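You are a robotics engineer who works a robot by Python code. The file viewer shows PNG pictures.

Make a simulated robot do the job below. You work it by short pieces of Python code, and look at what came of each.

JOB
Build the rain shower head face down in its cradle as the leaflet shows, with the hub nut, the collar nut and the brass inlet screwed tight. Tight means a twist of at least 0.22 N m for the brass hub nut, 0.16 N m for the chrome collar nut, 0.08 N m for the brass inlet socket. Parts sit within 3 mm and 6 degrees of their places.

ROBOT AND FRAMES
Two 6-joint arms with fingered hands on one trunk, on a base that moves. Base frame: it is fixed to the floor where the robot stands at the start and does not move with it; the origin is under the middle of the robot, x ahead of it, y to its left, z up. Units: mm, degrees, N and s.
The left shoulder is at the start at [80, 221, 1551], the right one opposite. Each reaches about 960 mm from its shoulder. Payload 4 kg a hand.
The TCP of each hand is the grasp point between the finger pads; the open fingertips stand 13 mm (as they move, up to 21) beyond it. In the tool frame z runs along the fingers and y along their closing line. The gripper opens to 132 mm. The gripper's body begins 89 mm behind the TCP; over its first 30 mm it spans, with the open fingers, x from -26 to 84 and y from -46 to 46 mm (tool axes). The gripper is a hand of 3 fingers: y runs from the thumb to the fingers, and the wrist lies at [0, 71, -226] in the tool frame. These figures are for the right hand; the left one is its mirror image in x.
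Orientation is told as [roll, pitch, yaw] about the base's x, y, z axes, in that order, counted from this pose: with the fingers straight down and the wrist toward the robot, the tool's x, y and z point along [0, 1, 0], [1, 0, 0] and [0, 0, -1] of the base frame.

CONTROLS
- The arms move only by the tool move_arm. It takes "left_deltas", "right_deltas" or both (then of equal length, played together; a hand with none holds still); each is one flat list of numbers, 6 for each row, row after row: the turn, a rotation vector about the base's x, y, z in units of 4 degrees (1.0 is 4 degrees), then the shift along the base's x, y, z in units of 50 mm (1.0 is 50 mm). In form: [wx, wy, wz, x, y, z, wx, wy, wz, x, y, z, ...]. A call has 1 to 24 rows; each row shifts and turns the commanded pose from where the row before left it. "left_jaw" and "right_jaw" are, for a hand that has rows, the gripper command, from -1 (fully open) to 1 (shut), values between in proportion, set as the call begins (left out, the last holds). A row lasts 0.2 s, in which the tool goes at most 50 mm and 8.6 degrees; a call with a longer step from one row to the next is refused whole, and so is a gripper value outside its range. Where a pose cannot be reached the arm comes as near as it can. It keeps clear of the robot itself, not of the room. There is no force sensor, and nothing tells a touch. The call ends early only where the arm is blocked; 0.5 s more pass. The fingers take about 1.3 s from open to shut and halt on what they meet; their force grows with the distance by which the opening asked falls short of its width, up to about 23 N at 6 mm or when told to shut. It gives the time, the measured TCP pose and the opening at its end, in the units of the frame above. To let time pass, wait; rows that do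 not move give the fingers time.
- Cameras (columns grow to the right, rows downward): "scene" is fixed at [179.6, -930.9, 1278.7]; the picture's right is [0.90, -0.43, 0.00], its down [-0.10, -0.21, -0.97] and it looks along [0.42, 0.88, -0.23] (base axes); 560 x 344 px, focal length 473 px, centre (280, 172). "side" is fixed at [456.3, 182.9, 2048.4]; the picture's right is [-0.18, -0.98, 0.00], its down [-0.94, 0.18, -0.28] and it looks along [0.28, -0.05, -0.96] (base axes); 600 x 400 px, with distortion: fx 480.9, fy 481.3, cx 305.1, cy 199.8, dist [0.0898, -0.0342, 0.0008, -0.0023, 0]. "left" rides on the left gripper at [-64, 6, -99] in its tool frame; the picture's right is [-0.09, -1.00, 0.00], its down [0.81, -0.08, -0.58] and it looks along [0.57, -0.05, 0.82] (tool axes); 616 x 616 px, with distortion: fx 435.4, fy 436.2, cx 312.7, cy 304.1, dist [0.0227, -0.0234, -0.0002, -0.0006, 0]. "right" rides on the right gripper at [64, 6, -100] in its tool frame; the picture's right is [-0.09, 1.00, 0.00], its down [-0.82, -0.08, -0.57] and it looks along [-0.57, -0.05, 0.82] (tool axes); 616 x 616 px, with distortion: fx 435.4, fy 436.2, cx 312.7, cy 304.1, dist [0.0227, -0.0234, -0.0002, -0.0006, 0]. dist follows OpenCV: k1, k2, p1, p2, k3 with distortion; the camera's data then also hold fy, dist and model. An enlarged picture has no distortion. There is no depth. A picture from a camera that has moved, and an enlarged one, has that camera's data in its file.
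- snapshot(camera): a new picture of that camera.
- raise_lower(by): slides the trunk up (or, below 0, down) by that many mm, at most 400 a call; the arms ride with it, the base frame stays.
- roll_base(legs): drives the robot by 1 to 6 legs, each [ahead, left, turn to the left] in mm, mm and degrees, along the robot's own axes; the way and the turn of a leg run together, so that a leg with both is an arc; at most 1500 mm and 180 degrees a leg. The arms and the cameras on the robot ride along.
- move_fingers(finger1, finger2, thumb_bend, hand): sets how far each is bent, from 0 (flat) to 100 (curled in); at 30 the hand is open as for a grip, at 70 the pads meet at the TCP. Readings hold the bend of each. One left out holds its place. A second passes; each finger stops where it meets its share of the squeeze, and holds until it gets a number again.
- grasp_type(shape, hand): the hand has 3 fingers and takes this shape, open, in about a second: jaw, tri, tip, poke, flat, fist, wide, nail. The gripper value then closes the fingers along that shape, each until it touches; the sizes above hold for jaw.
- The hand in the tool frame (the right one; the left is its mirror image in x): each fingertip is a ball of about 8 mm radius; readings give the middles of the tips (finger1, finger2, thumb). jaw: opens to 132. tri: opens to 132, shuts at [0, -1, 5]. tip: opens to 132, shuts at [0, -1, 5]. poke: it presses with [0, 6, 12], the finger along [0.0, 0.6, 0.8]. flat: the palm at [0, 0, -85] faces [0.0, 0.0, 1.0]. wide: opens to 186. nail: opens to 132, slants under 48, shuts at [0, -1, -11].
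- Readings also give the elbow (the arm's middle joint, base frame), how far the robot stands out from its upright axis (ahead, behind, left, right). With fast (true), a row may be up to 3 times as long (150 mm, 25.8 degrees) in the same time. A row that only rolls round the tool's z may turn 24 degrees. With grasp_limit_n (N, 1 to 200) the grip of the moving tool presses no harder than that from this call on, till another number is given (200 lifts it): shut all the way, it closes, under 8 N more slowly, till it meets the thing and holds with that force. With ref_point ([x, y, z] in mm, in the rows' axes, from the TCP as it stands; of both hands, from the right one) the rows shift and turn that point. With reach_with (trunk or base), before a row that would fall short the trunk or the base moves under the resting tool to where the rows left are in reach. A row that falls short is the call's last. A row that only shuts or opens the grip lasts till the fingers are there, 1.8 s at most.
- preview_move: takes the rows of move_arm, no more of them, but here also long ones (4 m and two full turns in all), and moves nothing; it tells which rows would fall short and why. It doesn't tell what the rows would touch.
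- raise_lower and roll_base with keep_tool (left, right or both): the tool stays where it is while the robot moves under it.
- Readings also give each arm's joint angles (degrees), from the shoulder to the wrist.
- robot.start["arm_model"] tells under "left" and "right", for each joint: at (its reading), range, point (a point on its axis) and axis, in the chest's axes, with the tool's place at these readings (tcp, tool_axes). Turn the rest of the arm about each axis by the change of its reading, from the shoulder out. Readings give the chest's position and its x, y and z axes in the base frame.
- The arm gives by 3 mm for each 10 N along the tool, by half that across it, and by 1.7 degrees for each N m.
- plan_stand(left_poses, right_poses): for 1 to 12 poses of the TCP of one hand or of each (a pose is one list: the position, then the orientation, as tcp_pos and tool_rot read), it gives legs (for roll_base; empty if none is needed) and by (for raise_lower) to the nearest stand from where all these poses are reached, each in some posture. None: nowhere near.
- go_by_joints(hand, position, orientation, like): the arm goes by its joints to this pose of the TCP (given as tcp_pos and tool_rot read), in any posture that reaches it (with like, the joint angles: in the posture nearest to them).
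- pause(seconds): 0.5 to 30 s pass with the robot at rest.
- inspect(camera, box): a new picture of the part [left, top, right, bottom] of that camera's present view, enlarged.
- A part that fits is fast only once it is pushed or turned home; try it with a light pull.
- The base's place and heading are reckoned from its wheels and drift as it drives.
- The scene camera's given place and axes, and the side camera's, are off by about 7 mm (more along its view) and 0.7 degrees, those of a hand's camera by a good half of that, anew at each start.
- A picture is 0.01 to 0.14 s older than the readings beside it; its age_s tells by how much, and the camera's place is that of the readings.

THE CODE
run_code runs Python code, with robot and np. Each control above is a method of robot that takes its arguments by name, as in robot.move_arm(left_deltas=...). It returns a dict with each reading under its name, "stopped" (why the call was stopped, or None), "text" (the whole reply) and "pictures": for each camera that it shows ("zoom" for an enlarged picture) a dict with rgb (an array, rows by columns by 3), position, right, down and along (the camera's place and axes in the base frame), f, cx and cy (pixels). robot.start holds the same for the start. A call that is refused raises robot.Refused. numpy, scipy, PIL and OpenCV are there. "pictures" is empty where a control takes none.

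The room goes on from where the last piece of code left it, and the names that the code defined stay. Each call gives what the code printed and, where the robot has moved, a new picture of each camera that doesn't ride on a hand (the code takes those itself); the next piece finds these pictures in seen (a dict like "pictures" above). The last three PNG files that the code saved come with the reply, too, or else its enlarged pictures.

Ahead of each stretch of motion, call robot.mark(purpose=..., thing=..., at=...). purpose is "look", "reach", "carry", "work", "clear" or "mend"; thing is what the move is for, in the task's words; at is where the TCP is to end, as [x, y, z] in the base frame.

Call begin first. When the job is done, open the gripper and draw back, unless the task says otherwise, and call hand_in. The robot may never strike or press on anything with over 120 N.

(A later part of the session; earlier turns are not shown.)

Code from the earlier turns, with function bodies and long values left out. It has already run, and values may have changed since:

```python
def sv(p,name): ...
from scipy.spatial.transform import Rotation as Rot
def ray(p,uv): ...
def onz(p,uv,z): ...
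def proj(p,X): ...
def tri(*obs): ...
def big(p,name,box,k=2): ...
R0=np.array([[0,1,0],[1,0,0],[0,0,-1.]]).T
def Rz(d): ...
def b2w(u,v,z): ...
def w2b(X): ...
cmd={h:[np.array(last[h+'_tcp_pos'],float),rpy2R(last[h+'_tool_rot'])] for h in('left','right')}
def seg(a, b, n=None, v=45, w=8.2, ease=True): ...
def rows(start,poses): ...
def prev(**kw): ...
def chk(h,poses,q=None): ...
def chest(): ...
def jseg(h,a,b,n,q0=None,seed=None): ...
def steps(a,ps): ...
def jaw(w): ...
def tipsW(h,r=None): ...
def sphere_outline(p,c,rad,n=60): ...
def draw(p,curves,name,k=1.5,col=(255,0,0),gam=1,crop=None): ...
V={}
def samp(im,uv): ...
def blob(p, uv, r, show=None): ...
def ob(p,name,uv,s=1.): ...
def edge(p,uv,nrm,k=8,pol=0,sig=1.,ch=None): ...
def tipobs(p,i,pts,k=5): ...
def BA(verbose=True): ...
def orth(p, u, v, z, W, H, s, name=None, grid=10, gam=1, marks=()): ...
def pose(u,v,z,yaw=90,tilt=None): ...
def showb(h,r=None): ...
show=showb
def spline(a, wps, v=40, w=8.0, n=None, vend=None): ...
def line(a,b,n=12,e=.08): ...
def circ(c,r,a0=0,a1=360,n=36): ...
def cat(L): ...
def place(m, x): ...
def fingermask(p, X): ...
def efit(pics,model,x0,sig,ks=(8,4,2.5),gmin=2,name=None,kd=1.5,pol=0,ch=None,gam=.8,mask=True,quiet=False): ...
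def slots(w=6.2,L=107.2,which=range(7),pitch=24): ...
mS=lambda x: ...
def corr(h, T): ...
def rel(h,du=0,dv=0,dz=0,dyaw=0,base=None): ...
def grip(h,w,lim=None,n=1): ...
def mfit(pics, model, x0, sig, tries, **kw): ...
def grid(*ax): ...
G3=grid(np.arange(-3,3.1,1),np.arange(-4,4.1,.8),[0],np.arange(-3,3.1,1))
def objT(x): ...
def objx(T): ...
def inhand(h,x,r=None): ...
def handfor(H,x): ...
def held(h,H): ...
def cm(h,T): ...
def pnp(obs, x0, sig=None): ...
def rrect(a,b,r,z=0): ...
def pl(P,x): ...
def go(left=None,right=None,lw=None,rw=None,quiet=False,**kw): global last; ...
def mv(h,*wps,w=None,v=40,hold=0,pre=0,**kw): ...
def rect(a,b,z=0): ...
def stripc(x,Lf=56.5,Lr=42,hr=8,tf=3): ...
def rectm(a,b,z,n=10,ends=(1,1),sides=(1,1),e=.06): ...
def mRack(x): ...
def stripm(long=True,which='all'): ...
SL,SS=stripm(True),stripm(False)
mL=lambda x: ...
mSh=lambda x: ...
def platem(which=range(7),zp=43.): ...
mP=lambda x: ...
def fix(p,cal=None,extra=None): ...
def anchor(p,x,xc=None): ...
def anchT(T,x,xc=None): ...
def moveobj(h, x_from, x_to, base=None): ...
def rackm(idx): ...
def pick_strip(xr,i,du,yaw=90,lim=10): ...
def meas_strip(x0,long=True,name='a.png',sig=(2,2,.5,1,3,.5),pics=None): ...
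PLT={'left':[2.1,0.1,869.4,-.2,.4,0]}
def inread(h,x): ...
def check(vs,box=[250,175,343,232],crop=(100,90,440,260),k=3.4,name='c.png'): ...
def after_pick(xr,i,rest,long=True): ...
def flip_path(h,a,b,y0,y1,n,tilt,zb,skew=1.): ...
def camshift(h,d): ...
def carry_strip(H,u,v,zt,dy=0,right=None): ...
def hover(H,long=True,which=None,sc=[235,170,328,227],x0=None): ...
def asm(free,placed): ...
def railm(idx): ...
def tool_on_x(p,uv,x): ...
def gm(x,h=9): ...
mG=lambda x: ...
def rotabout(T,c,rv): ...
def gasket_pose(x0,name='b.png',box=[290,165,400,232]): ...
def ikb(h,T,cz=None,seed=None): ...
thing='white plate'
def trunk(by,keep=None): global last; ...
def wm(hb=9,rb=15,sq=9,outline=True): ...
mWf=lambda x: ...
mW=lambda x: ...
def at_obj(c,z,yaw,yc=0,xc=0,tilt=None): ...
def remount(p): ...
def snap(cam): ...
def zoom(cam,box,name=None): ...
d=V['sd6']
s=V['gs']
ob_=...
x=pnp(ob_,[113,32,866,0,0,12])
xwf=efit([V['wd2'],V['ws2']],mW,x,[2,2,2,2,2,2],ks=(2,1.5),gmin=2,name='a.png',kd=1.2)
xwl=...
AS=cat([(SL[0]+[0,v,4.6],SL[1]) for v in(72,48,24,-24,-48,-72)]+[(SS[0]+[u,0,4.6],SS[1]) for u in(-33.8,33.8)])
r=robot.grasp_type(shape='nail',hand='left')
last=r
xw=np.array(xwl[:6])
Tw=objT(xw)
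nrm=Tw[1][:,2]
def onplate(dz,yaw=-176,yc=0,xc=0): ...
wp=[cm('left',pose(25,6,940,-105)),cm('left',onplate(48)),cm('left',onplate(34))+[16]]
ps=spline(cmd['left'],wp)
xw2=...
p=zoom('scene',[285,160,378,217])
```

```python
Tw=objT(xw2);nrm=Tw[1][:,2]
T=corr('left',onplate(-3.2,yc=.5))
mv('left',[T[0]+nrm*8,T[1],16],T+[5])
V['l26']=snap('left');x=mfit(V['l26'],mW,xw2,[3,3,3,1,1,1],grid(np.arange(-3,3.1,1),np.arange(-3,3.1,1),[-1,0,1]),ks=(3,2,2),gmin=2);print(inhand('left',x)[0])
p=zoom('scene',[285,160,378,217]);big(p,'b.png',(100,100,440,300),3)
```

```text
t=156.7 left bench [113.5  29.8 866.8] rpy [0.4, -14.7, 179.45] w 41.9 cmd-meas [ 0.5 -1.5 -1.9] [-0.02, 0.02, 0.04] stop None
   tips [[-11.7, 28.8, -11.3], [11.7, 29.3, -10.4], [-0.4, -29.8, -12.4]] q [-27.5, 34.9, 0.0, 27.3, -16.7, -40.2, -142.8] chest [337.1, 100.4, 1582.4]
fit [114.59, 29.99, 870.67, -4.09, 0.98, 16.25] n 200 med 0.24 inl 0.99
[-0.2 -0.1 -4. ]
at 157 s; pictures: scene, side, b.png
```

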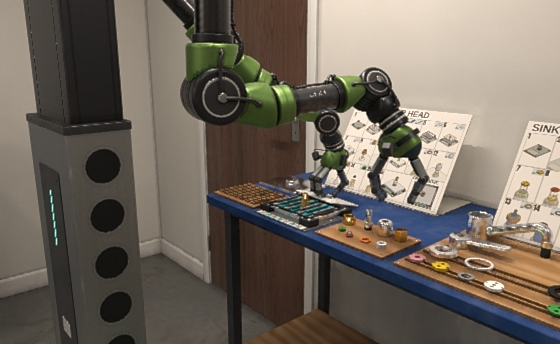

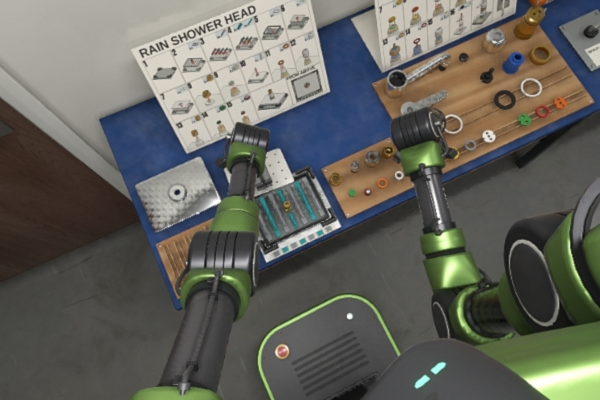

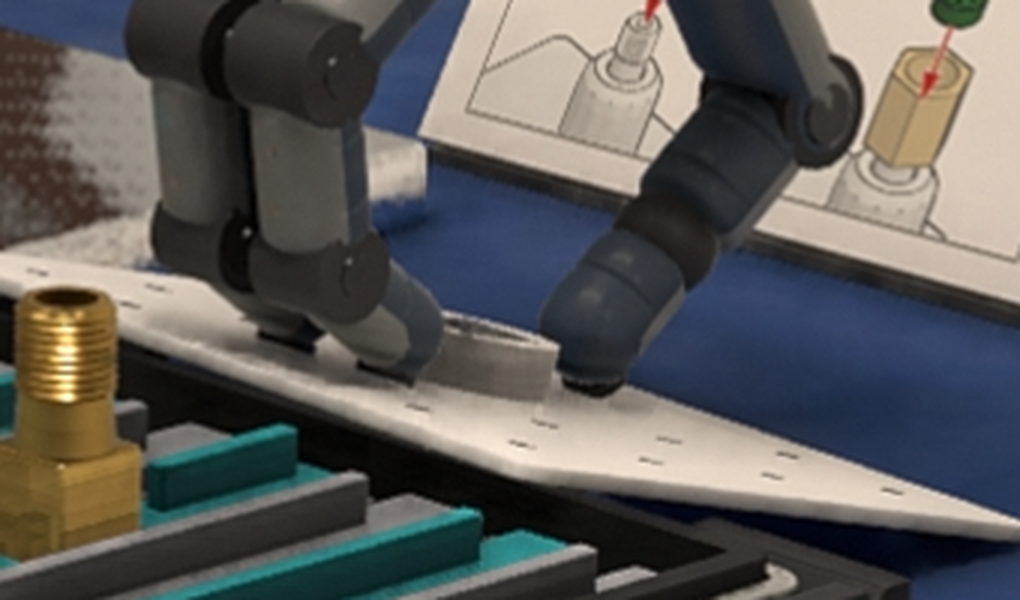

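```python
grip('left',0,lim=12)
def wfit(x0,name='a.png'):
    p=snap('left');x=mfit(p,mW,x0,[3,3,3,2,2,2],grid(np.arange(-3,3.1,1),np.arange(-3,3.1,1),[-1.5,0,1.5],[-2,0,2]),ks=(4,2,2),gmin=1.5,name=name);H=inhand('left',x);print('in hand',H[0],np.degrees(Rot.from_matrix(H[1]@Rz(-176)@R0).as_rotvec()));return x,H
x,H=wfit(x)
p=zoom('scene',[285,160,378,217]);big(p,'b.png',(100,100,440,300),3)
```

```text
t=157.6 left bench [113.6  30.  866.7] rpy [0.3, -14.8, 179.35] w 24.0 cmd-meas [ 0.5 -1.7 -1.8] [-0.12, -0.08, 0.17] stop None
   tips [[-12.2, 20.0, -10.9], [12.4, 19.4, -11.3], [0.0, -20.9, -11.9]] q [-27.5, 34.9, 0.0, 27.3, -16.7, -40.2, -142.9] chest [337.3, 100.5, 1582.4]
fit [113.5, 30.08, 870.74, -3.62, 0.49, 15.73] n 181 med 0.25 inl 0.94
in hand [-0.1  1.1 -3.9] [-0.9 -0.6 -1.1]
at 158 s; pictures: scene, side, a.png, b.png
```

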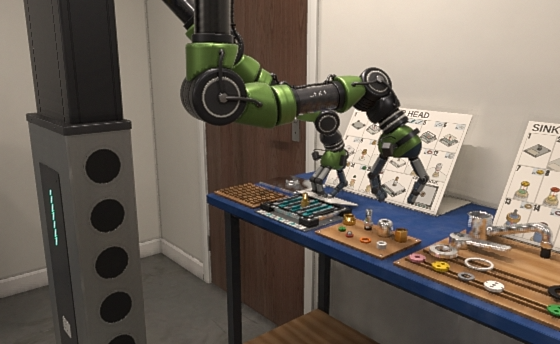

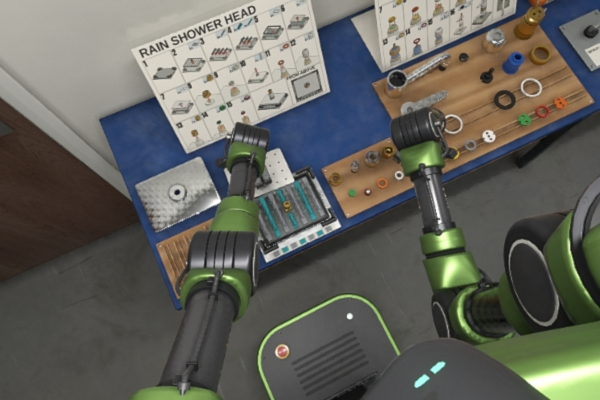

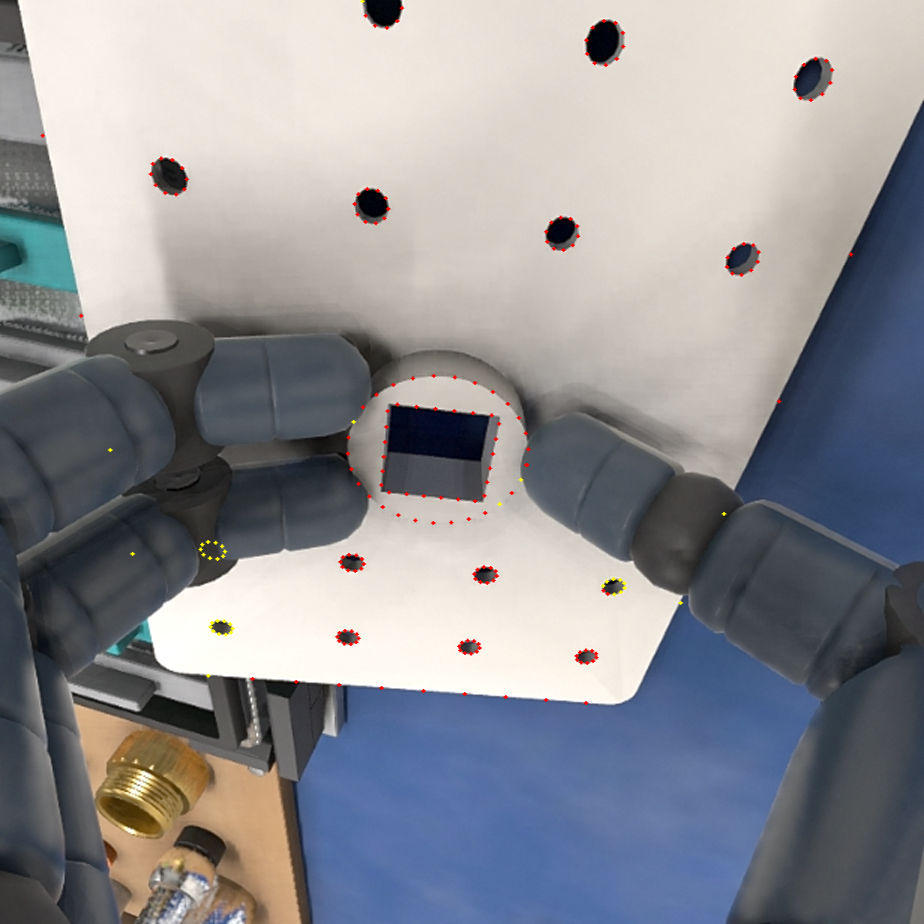

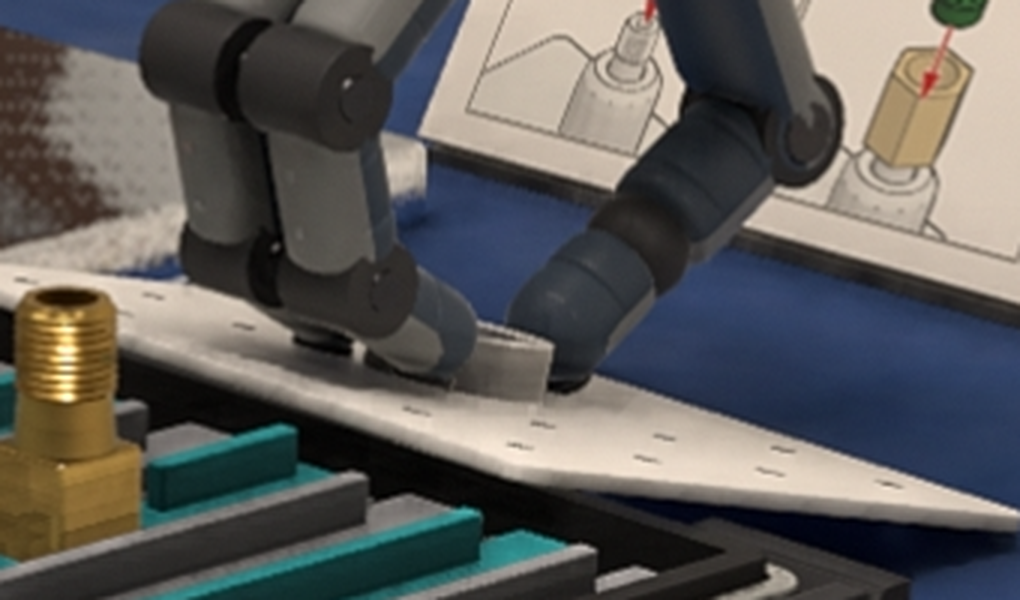

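```python
robot.mark(purpose='carry',thing=thing,at=list(b2w(0,0,881)))
a=cm('left',handfor(H,[116,29,885,-3,0,11]));b=cm('left',handfor(H,[112,26,921,0,0,0]))
go(left=spline(cmd['left'],[a+[7],b+[8]],w=4))
x,H=wfit(held('left',H))
p=zoom('scene',[275,150,385,217]);big(p,'b.png',(0,0,560,344),2)
```

```text
t=160.3 left bench [112.9  25.9 916.7] rpy [0.3, 0.9, -177.15] w 23.6 cmd-meas [ 0.5 -1.  -1.1] [-0.3, -0.05, 0.08] stop None
   tips [[-11.6, 18.9, -11.4], [12.0, 19.2, -11.5], [0.0, -19.6, -13.0]] q [-31.8, 17.2, 0.0, 63.3, -29.0, -48.5, -132.6] chest [336.8, 100.5, 1582.4]
fit [112.25, 25.86, 920.95, -0.43, 0.2, -1.57] n 174 med 0.24 inl 0.97
in hand [ 0.   0.6 -4.3] [ 0.7 -0.4 -0.7]
at 160 s; pictures: scene, side, a.png, b.png
```

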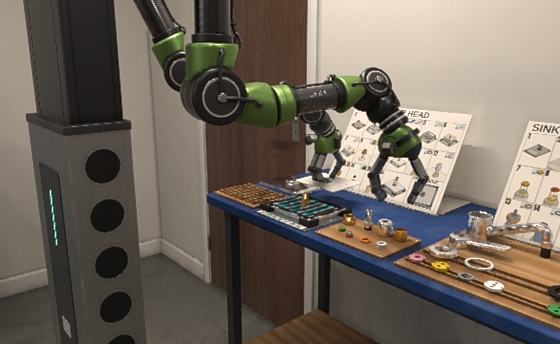

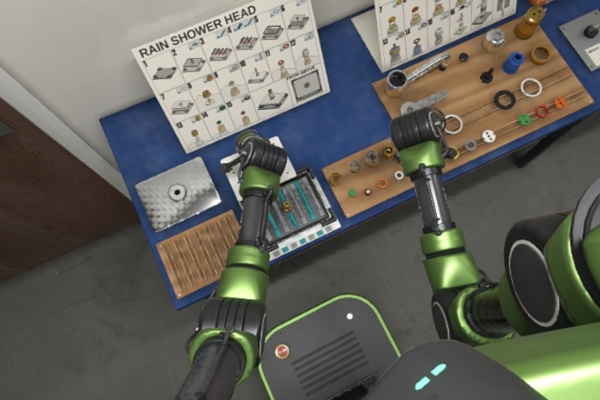

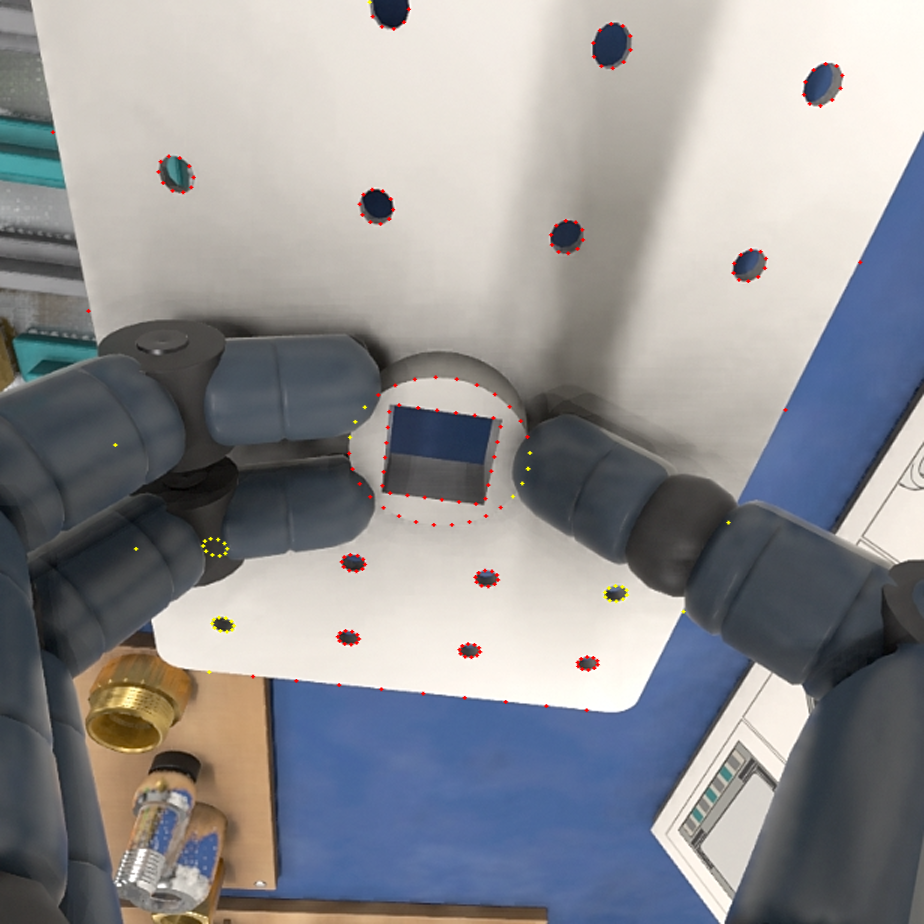

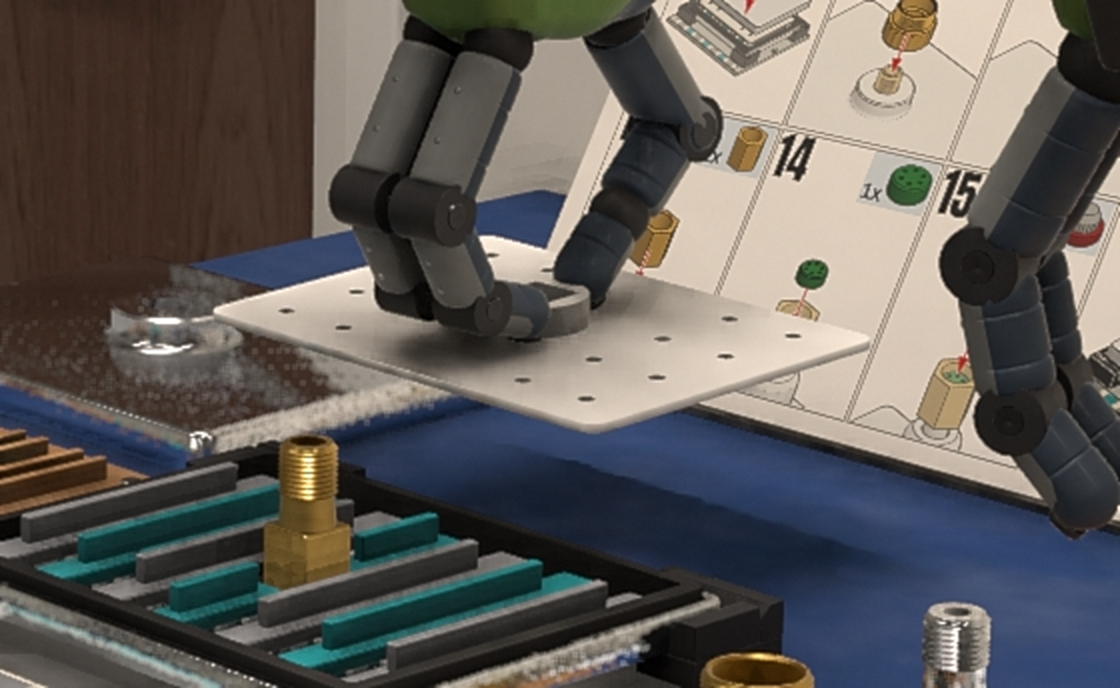

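```python
import inspect as _i
show('left'); show('right'); print(x,H)
```

```text
showb (h, r=None)
t=160.3 left bench [112.9  25.9 916.7] rpy [0.3, 0.9, -177.15] w 23.6 cmd-meas [ 0.5 -1.  -1.1] [-0.3, -0.05, 0.08] stop None
   tips [[-11.6, 18.9, -11.4], [12.0, 19.2, -11.5], [0.0, -19.6, -13.0]] q [-31.8, 17.2, 0.0, 63.3, -29.0, -48.5, -132.6] chest [336.8, 100.5, 1582.4]
t=160.3 right bench [ -29.  -317.   979.5] rpy [0.0, 0.0, 112.15] w 45.4 cmd-meas [-0.9 -1.  -0.7] [0.0, 0.0, 0.0] stop None
   tips [[13.0, 29.5, 4.6], [-11.2, 30.2, 5.1], [-0.5, -30.9, 4.7]] q [15.2, -9.4, 0.0, 105.7, -32.7, -72.4, -123.4] chest [336.8, 100.5, 1582.4]
[112.3  25.9 920.9  -0.4   0.2  -1.6] [array([ 0. ,  0.6, -4.3]), array([[ 0.1, -1. ,  0. ],
       [-1. , -0.1,  0. ],
       [-0. , -0. , -1. ]])]
at 160 s; pictures: none, as the robot has not moved
```

```python
p=snap('left'); sv(p,'a.png')
s=zoom('side',[232,100,372,268],'b.png'); c=zoom('scene',[255,130,420,229],'c.png')
print(mW)
```

```text
<function <lambda> at 0x7fa896b26e80>
at 160 s; pictures: a.png, b.png, c.png
```

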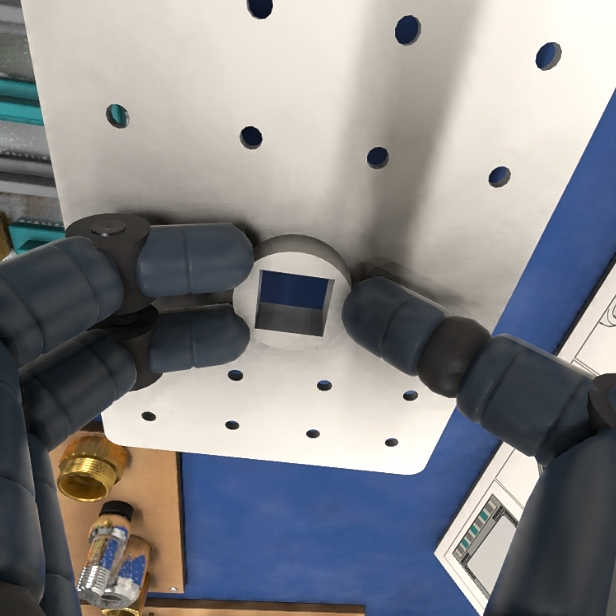

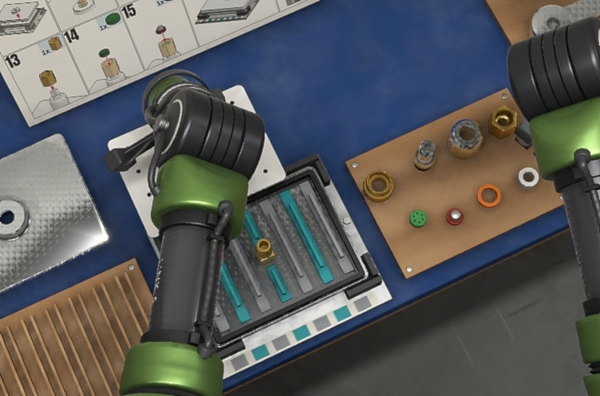

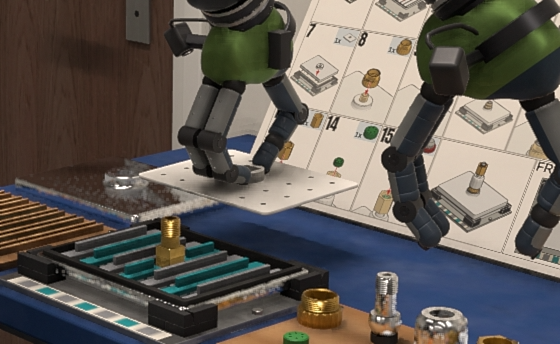

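```python
x,H=wfit(x); print(x,H[0])
T=handfor(H,[-0.6,0,921.5,0,0,0])
robot.mark(purpose='carry',thing='white plate',at=list(map(float,b2w(-0.6,0,884))))
mv('left',corr('left',T),v=22)
show('left')
x=held('left',H); print(x)
x,H=wfit(x); print(x,H[0])
s=zoom('side',[232,160,347,268],'b.png'); c=zoom('scene',[255,150,355,229],'c.png')
```

```text
fit [112.25, 25.86, 920.94, -0.43, 0.2, -1.58] n 174 med 0.25 inl 0.97
in hand [ 0.   0.6 -4.2] [ 0.7 -0.4 -0.7]
[112.3  25.9 920.9  -0.4   0.2  -1.6] [ 0.   0.6 -4.2]
t=162.1 left bench [  0.2  -0.8 917.9] rpy [0.7, -0.5, -176.65] w 23.6 cmd-meas [ 0.3 -0.2 -1.7] [-0.03, 0.15, 0.01] stop None
   tips [[-11.6, 18.9, -11.4], [12.0, 19.2, -11.5], [0.0, -19.6, -13.0]] q [-42.5, 4.9, 0.0, 80.1, -31.5, -58.6, -124.1] chest [335.0, 100.3, 1582.2]
t=162.1 left bench [  0.2  -0.8 917.9] rpy [0.7, -0.5, -176.65] w 23.6 cmd-meas [ 0.3 -0.2 -1.7] [-0.03, 0.15, 0.01] stop None
   tips [[-11.6, 18.9, -11.4], [12.0, 19.2, -11.5], [0.0, -19.6, -13.0]] q [-42.5, 4.9, 0.0, 80.1, -31.5, -58.6, -124.1] chest [335.0, 100.3, 1582.2]
[ -0.4  -0.8 922.2   0.1  -0.3  -0.2]
fit [-0.41, -0.8, 922.12, 0.08, -0.23, -0.16] n 173 med 0.25 inl 0.92
in hand [ 0.   0.6 -4.2] [ 0.6 -0.5 -0.7]
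[ -0.4  -0.8 922.1   0.1  -0.2  -0.2] [ 0.   0.6 -4.2]
at 162 s; pictures: scene, side, a.png, b.png, c.png
```

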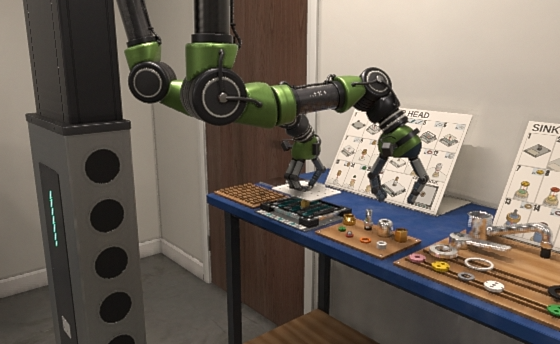

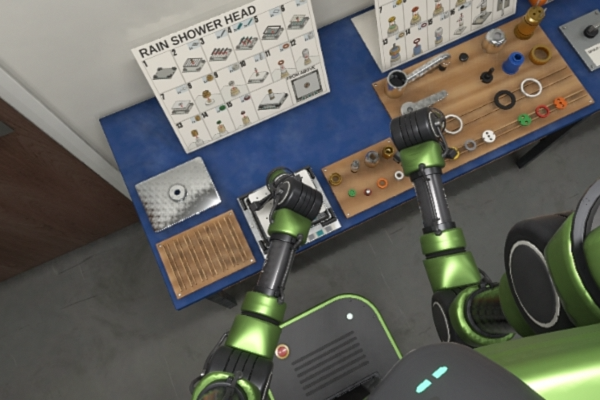

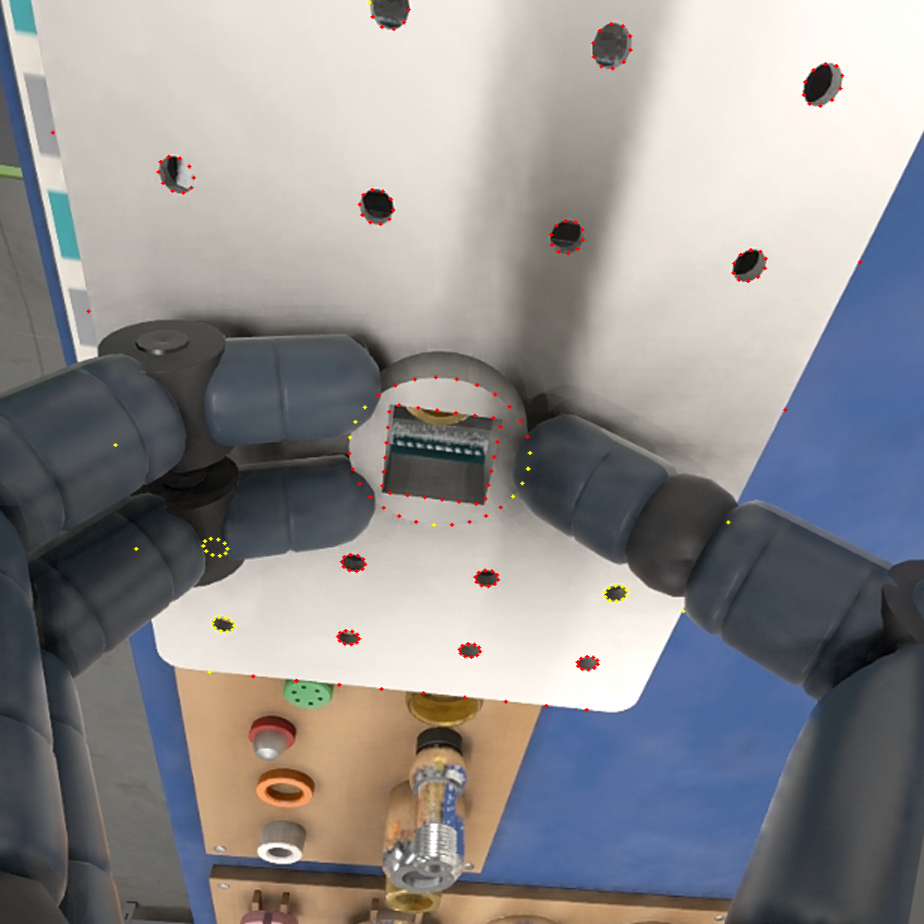

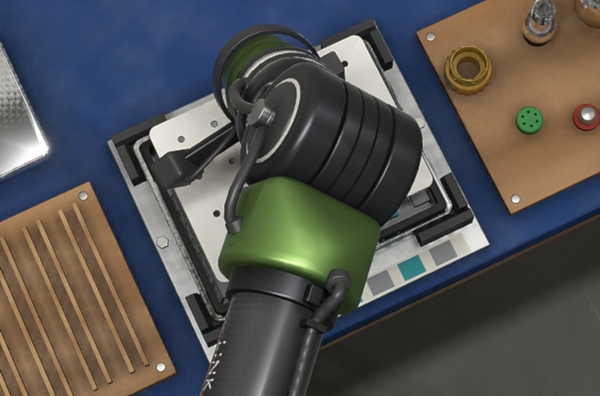

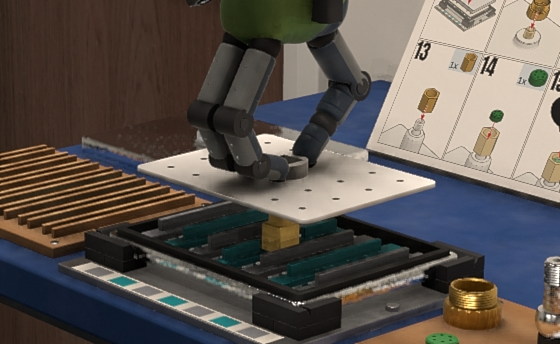

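```python
z=zoom('left',[245,245,345,345])
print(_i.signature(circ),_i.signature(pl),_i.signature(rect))
import inspect
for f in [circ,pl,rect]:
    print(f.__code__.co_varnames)
P=lambda r,zz,c=(-0.6,0): np.array([[c[0]+r*np.cos(t),c[1]+r*np.sin(t),zz] for t in np.linspace(0,2*np.pi,61)])
draw(fix(z),[P(7,912),P(4.9,912)],'a.png',k=1)
```

```text
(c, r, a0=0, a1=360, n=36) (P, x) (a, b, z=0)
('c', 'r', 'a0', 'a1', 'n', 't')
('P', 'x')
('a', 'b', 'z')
at 162 s; pictures: a.png
```

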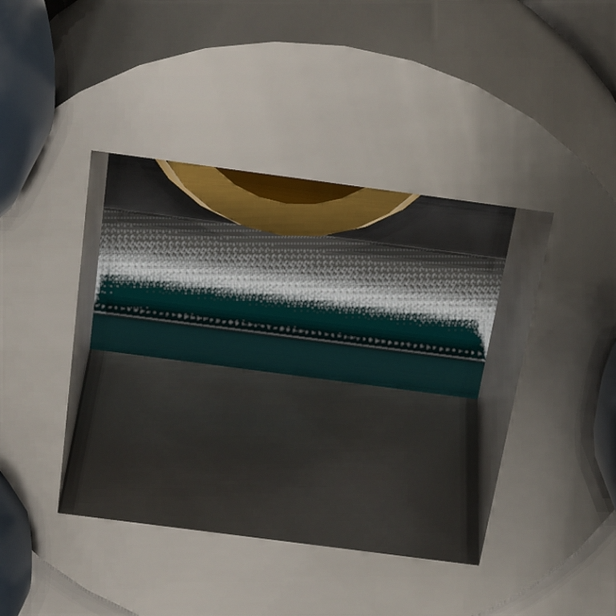

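```python
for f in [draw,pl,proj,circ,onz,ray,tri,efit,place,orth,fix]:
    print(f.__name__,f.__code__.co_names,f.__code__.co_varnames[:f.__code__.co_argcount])
print(pl(circ((0,0,0),7)[:2],[0,0,912,0,0,0]))
```

```text
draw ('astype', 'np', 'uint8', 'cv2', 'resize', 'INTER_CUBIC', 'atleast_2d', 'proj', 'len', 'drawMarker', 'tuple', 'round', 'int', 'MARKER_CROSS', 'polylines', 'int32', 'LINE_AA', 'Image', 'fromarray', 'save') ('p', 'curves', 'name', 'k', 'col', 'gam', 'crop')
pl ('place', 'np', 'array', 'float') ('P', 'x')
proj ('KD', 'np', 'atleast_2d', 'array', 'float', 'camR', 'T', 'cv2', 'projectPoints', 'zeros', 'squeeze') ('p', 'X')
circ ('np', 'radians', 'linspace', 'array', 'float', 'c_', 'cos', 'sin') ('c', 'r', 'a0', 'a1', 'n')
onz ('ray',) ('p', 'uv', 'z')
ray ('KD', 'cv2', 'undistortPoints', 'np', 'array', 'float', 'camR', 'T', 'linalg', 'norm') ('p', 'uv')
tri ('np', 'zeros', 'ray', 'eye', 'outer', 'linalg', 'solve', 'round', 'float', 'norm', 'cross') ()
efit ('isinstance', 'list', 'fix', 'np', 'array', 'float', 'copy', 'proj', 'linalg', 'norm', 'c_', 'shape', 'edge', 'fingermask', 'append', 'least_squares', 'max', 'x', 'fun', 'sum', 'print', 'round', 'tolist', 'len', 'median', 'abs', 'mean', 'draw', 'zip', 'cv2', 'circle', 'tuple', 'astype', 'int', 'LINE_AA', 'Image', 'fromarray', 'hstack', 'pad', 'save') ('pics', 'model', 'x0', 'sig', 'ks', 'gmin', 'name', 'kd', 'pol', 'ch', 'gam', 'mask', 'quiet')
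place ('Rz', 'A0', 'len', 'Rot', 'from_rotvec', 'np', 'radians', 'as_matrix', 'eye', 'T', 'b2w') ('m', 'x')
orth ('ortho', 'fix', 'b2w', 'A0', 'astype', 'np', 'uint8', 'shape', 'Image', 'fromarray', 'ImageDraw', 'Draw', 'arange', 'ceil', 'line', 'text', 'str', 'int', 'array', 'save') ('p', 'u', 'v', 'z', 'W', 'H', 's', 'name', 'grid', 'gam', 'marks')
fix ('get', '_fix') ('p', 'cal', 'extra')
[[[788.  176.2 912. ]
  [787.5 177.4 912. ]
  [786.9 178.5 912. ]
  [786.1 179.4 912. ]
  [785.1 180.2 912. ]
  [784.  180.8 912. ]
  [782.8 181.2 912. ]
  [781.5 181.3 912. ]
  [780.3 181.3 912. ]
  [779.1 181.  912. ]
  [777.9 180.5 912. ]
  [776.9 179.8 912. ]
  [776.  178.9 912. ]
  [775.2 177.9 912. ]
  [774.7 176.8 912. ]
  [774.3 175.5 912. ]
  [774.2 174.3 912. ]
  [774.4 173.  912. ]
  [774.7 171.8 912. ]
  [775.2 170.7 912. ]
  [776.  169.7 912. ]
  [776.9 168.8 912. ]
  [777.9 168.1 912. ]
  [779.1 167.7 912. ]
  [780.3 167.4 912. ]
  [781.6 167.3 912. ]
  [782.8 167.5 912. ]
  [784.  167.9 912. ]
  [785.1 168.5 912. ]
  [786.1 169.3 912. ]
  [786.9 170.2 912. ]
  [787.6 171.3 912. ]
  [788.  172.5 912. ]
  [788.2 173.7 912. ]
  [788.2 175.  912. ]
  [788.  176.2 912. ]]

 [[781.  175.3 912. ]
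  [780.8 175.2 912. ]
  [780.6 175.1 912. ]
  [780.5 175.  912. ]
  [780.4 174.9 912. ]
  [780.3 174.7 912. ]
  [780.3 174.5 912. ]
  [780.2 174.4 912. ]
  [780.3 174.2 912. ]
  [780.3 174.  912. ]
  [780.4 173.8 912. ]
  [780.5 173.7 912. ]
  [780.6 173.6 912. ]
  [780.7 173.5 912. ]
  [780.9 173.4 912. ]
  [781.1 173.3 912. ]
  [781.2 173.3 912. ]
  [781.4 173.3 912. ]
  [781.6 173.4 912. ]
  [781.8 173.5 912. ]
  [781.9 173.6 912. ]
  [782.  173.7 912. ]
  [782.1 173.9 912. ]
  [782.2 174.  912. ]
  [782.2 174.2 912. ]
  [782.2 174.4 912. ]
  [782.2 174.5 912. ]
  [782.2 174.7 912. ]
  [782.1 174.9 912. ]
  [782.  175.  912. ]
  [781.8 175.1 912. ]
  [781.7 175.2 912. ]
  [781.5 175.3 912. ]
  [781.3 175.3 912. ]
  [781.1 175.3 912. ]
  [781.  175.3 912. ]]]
at 162 s; pictures: none, as the robot has not moved
```

```python
def ring(c,r,zz,n=61): return np.array([b2w(c[0]+r*np.cos(t),c[1]+r*np.sin(t),zz) for t in np.linspace(0,2*np.pi,n)])
draw(fix(z),[ring((-0.6,0),7,912),ring((-0.6,0),4.9,912)],'a.png',k=1)
```

```text
at 162 s; pictures: a.png
```

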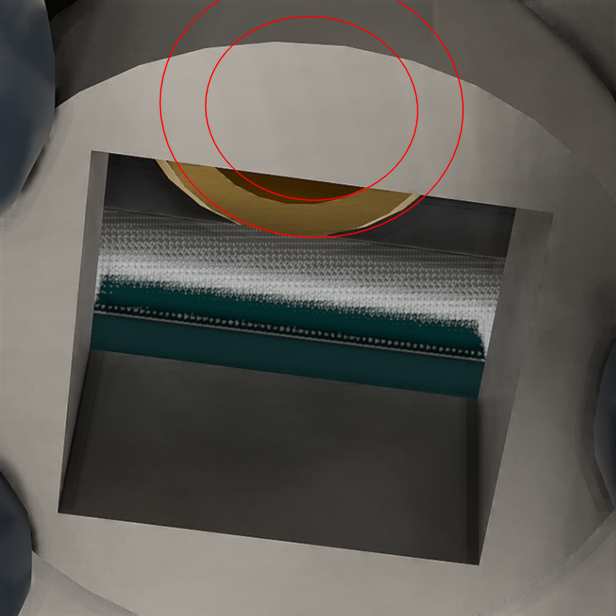

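```python
T1=rel('left',-0.7,0.7,-5); T2=rel('left',-0.7,0.7,-27)
mv('left',T1,T2,v=9)
x=held('left',H); x,H=wfit(x)
z=zoom('left',[245,245,345,345])
draw(fix(z),[ring((-1.2,0),7,912),ring((-1.2,0),4.9,912)],'b.png',k=1)
c=zoom('scene',[255,160,355,229],'c.png')
```

```text
t=163.4 left bench [ -0.3   0.8 891.4] rpy [0.7, -0.6, -176.65] w 23.6 cmd-meas [ 0.1 -1.1 -2.2] [-0.02, 0.05, 0.01] stop None
   tips [[-11.6, 18.9, -11.4], [12.0, 19.2, -11.5], [0.0, -19.6, -13.0]] q [-42.5, 6.0, 0.0, 74.1, -33.1, -54.5, -121.1] chest [335.1, 100.3, 1582.2]
fit [-0.86, 0.78, 895.55, 0.08, -0.32, -0.11] n 175 med 0.25 inl 0.88
in hand [ 0.   0.6 -4.1] [ 0.7 -0.4 -0.7]
at 163 s; pictures: scene, side, a.png, b.png, c.png
```

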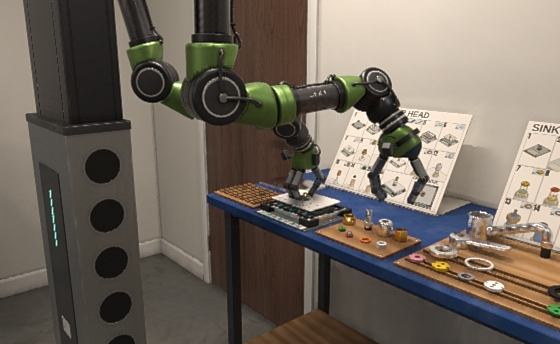

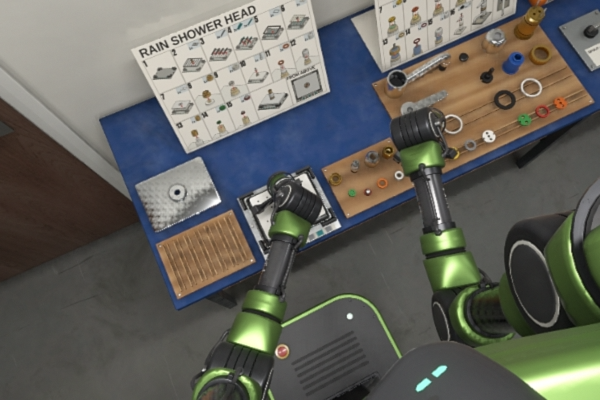

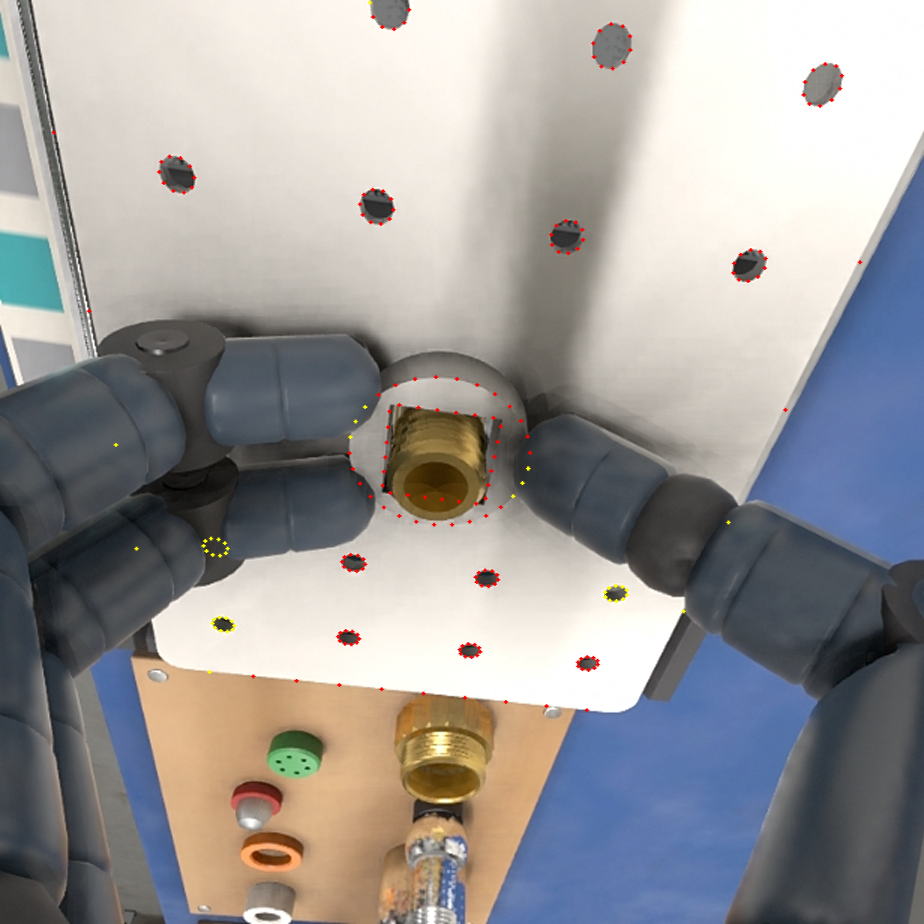

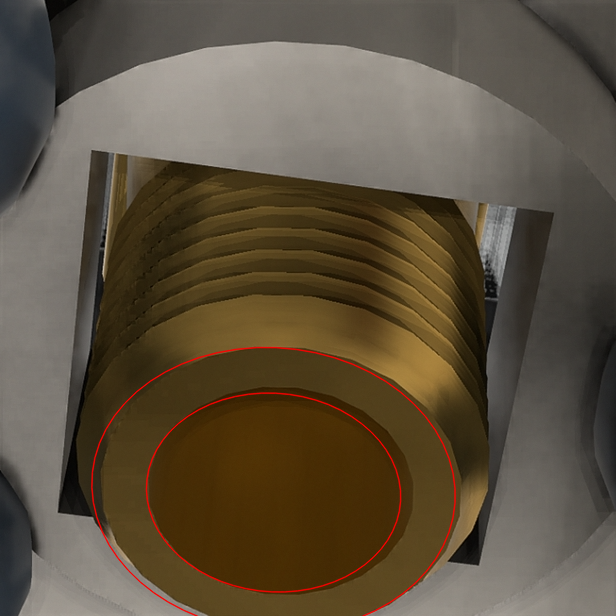

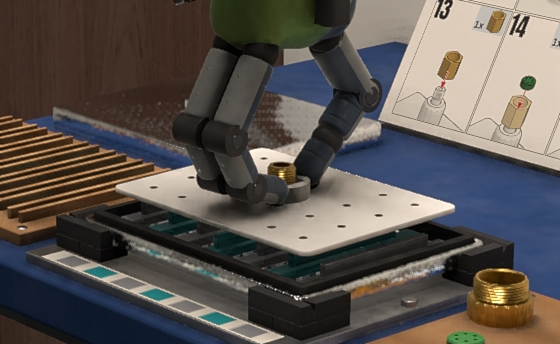

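```python
T1=rel('left',0,-0.7,-2); T2=rel('left',0,-0.7,-11.5)
mv('left',T1,T2,v=5)
x=held('left',H); x,H=wfit(x)
z=zoom('left',[245,245,345,345])
draw(fix(z),[ring((-1.0,0),7,912),ring((-1.0,0),4.9,912)],'b.png',k=1)
c=zoom('scene',[255,165,355,229],'c.png')
```

```text
t=164.4 left bench [ -0.1  -0.5 882.1] rpy [0.7, -0.3, -176.65] w 22.7 cmd-meas [-0.1 -0.4 -4.4] [-0.04, 0.35, 0.01] stop None
   tips [[-11.6, 18.9, -11.4], [12.0, 19.2, -11.5], [0.3, -20.0, -11.6]] q [-42.6, 6.4, 0.0, 72.0, -34.1, -53.0, -119.7] chest [335.7, 100.6, 1582.9]
fit [-0.62, -0.43, 885.79, 0.3, -0.08, 0.45] n 174 med 0.25 inl 0.9
in hand [-0.1  0.6 -3.7] [-0.1 -0.7 -1. ]
at 164 s; pictures: scene, side, a.png, b.png, c.png
```

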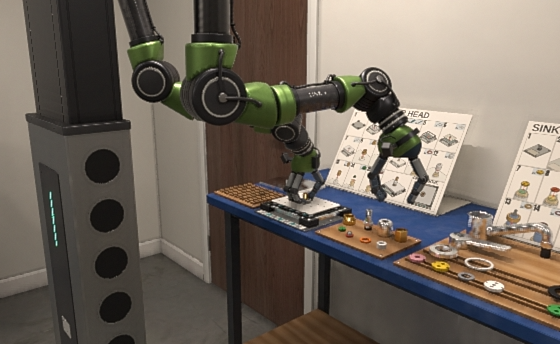

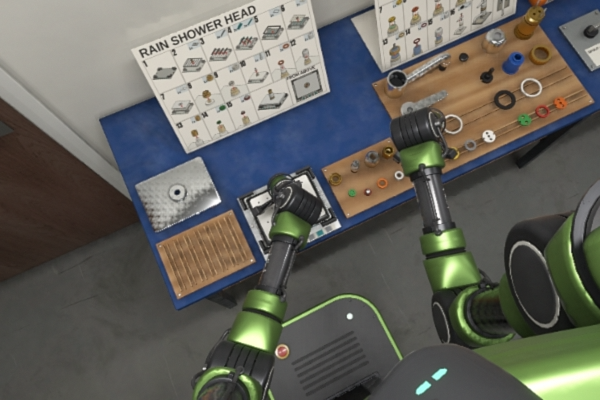

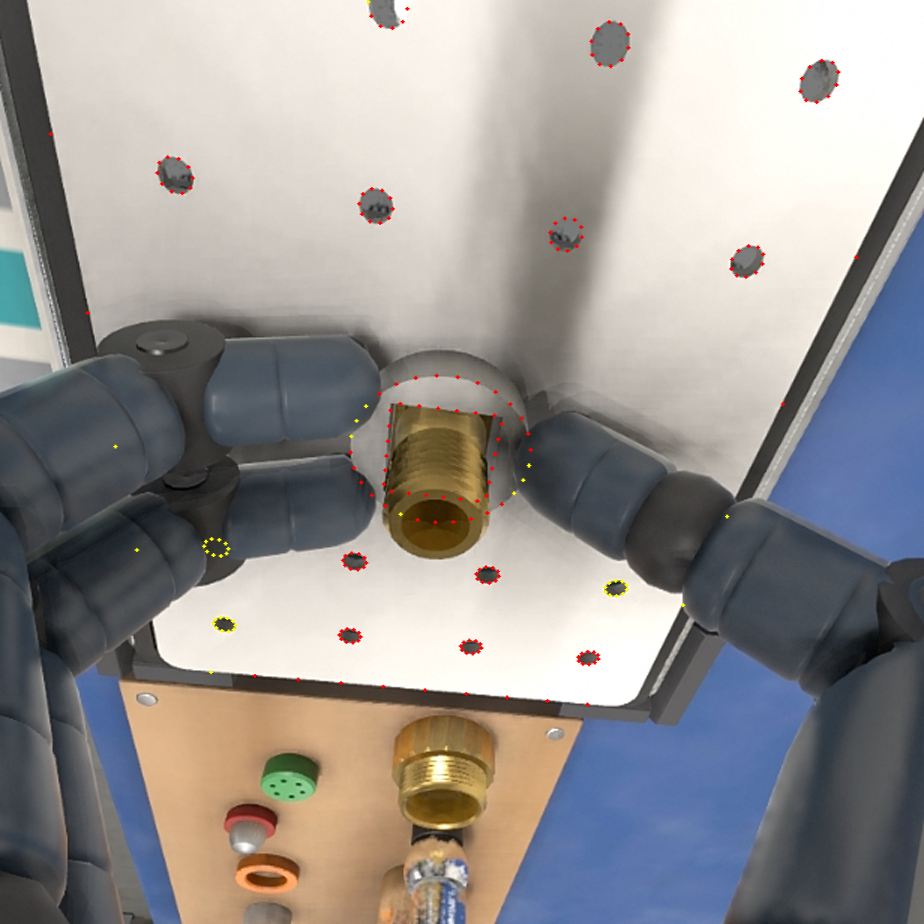

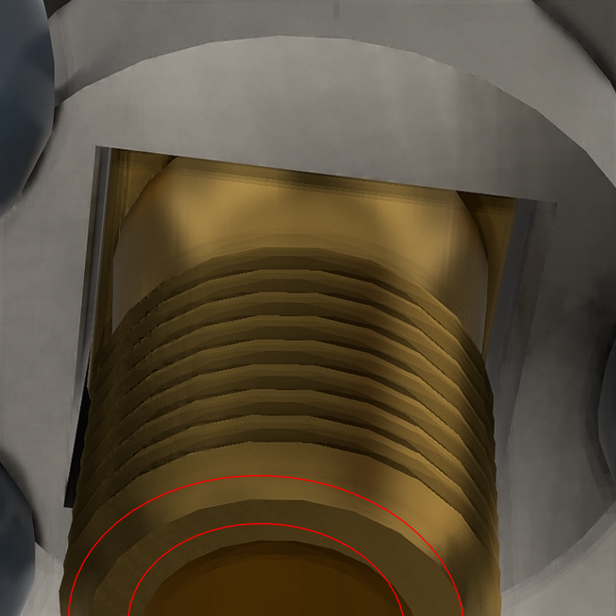

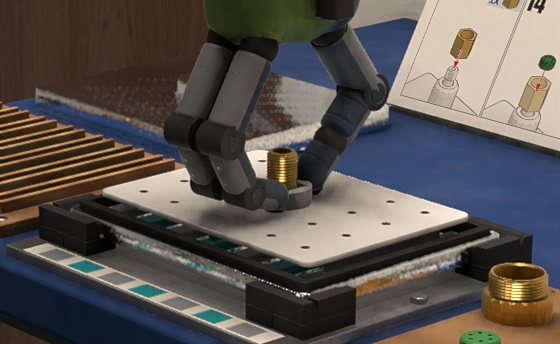

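```python
print(V.keys())
sv(V['cd'],'a.png'); sv(V['cs'],'b.png')
c=zoom('side',[128,150,228,240],'c.png')
```

```text
dict_keys(['l0', 'r0', 'l0t', 'r0t', 'l0a', 'l0b', 'r0a', 'r0b', 'r0w', 'r1', 'r2', 'r3', 'sc1', 'sd1', 'r4', 'sc2', 'r5', 'sd2', 'r6', 'r7', 'r8', 'sd3', 'sc3', 'sc4', 'l1', 'r9', 'l2', 'l3', 'sc5', 'l3z', 'l3zz', 'l4', 'l4z', 'sc6', 'l5', 'l5z', 'sc7', 'l6', 'sc8', 'sd4', 'l7', 'l7z', 'l8', 'l9', 'l10', 'l11', 'l12', 'l13', 'l14', 'gs', 'gd', 'l15', 'sd5', 'l16', 'l17', 'l18', 'sd6', 'ws', 'wd', 'cd', 'cs', 'l19', 'l20', 'l21', 'l22', 'l23', 'wd2', 'ws2', 'l24', 'l25', 'l26'])
at 164 s; pictures: a.png, b.png, c.png
```

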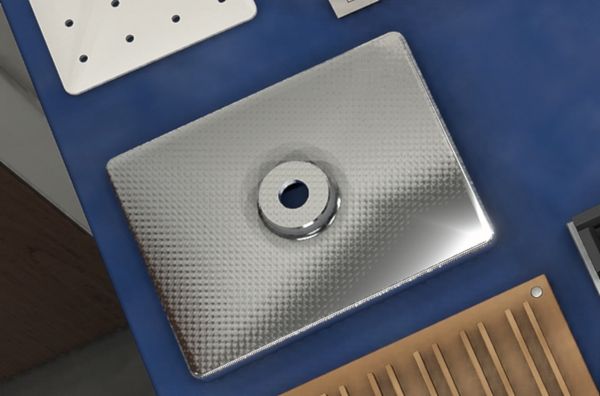

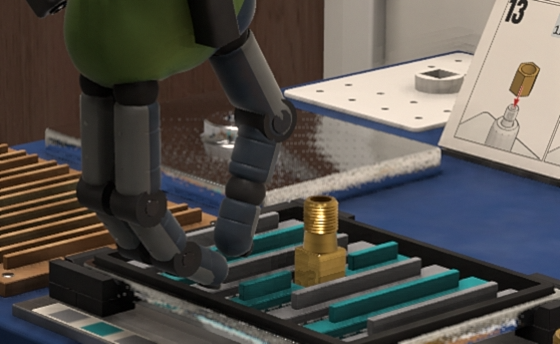

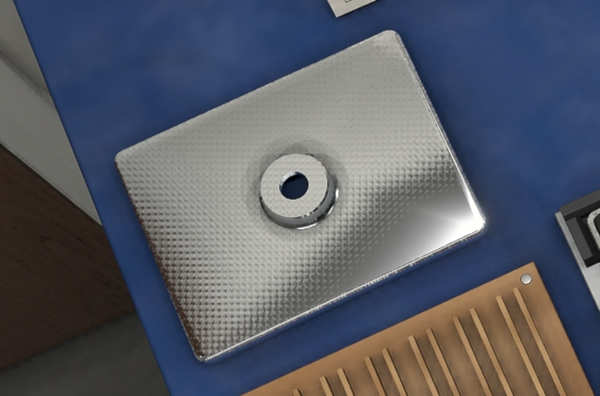

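```python
Tc=cm('left',pose(159,233.5,900,-170))
print(ikb('left',pose(159,233.5,862,-170),1582))
robot.mark(purpose='clear',thing='white plate',at=list(map(float,b2w(0,0,925))))
T0=rel('left',0,0,2)
go(left=[T0,T0],lw=40)
robot.mark(purpose='reach',thing='chrome cover',at=list(map(float,b2w(159,233.5,862))))
mv('left',rel('left',0,0,30),cm('left',pose(40,60,935,-175)),cm('left',pose(150,220,925,-170)),Tc,w=48,v=40)
p=snap('left'); V['l27']=p; sv(p,'a.png')
c=zoom('scene',[255,165,355,229],'c.png'); s=zoom('side',[232,160,347,268],'b.png'); V['sd7']=s; V['sc9']=c
```

```text
(array([  -6.6,   19.2,    0. ,   50.5,  -19.1,  -32.4, -151.3]), np.float64(0.0028403330796453147))
t=165.4 left bench [  0.   -0.9 883.1] rpy [0.7, -0.5, -176.65] w 40.3 cmd-meas [-0.2 -0.1 -3.4] [-0.03, 0.15, 0.01] stop None
   tips [[-12.1, 27.3, -10.8], [11.6, 26.9, -11.0], [-1.0, -30.4, -12.0]] q [-42.7, 6.4, 0.0, 72.1, -34.0, -53.2, -119.7] chest [335.9, 99.3, 1584.7]
t=168.1 left bench [159.1 233.5 900.7] rpy [0.1, 0.2, -169.95] w 48.6 cmd-meas [ 0.2 -1.  -2.2] [0.06, 0.21, -0.05] stop None
   tips [[-12.6, 32.1, -10.7], [11.7, 31.8, -11.6], [0.1, -34.3, -10.7]] q [-6.9, 15.0, 0.0, 63.8, -16.0, -40.8, -155.0] chest [336.1, 101.2, 1582.9]
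at 168 s; pictures: scene, side, a.png, c.png, b.png
```

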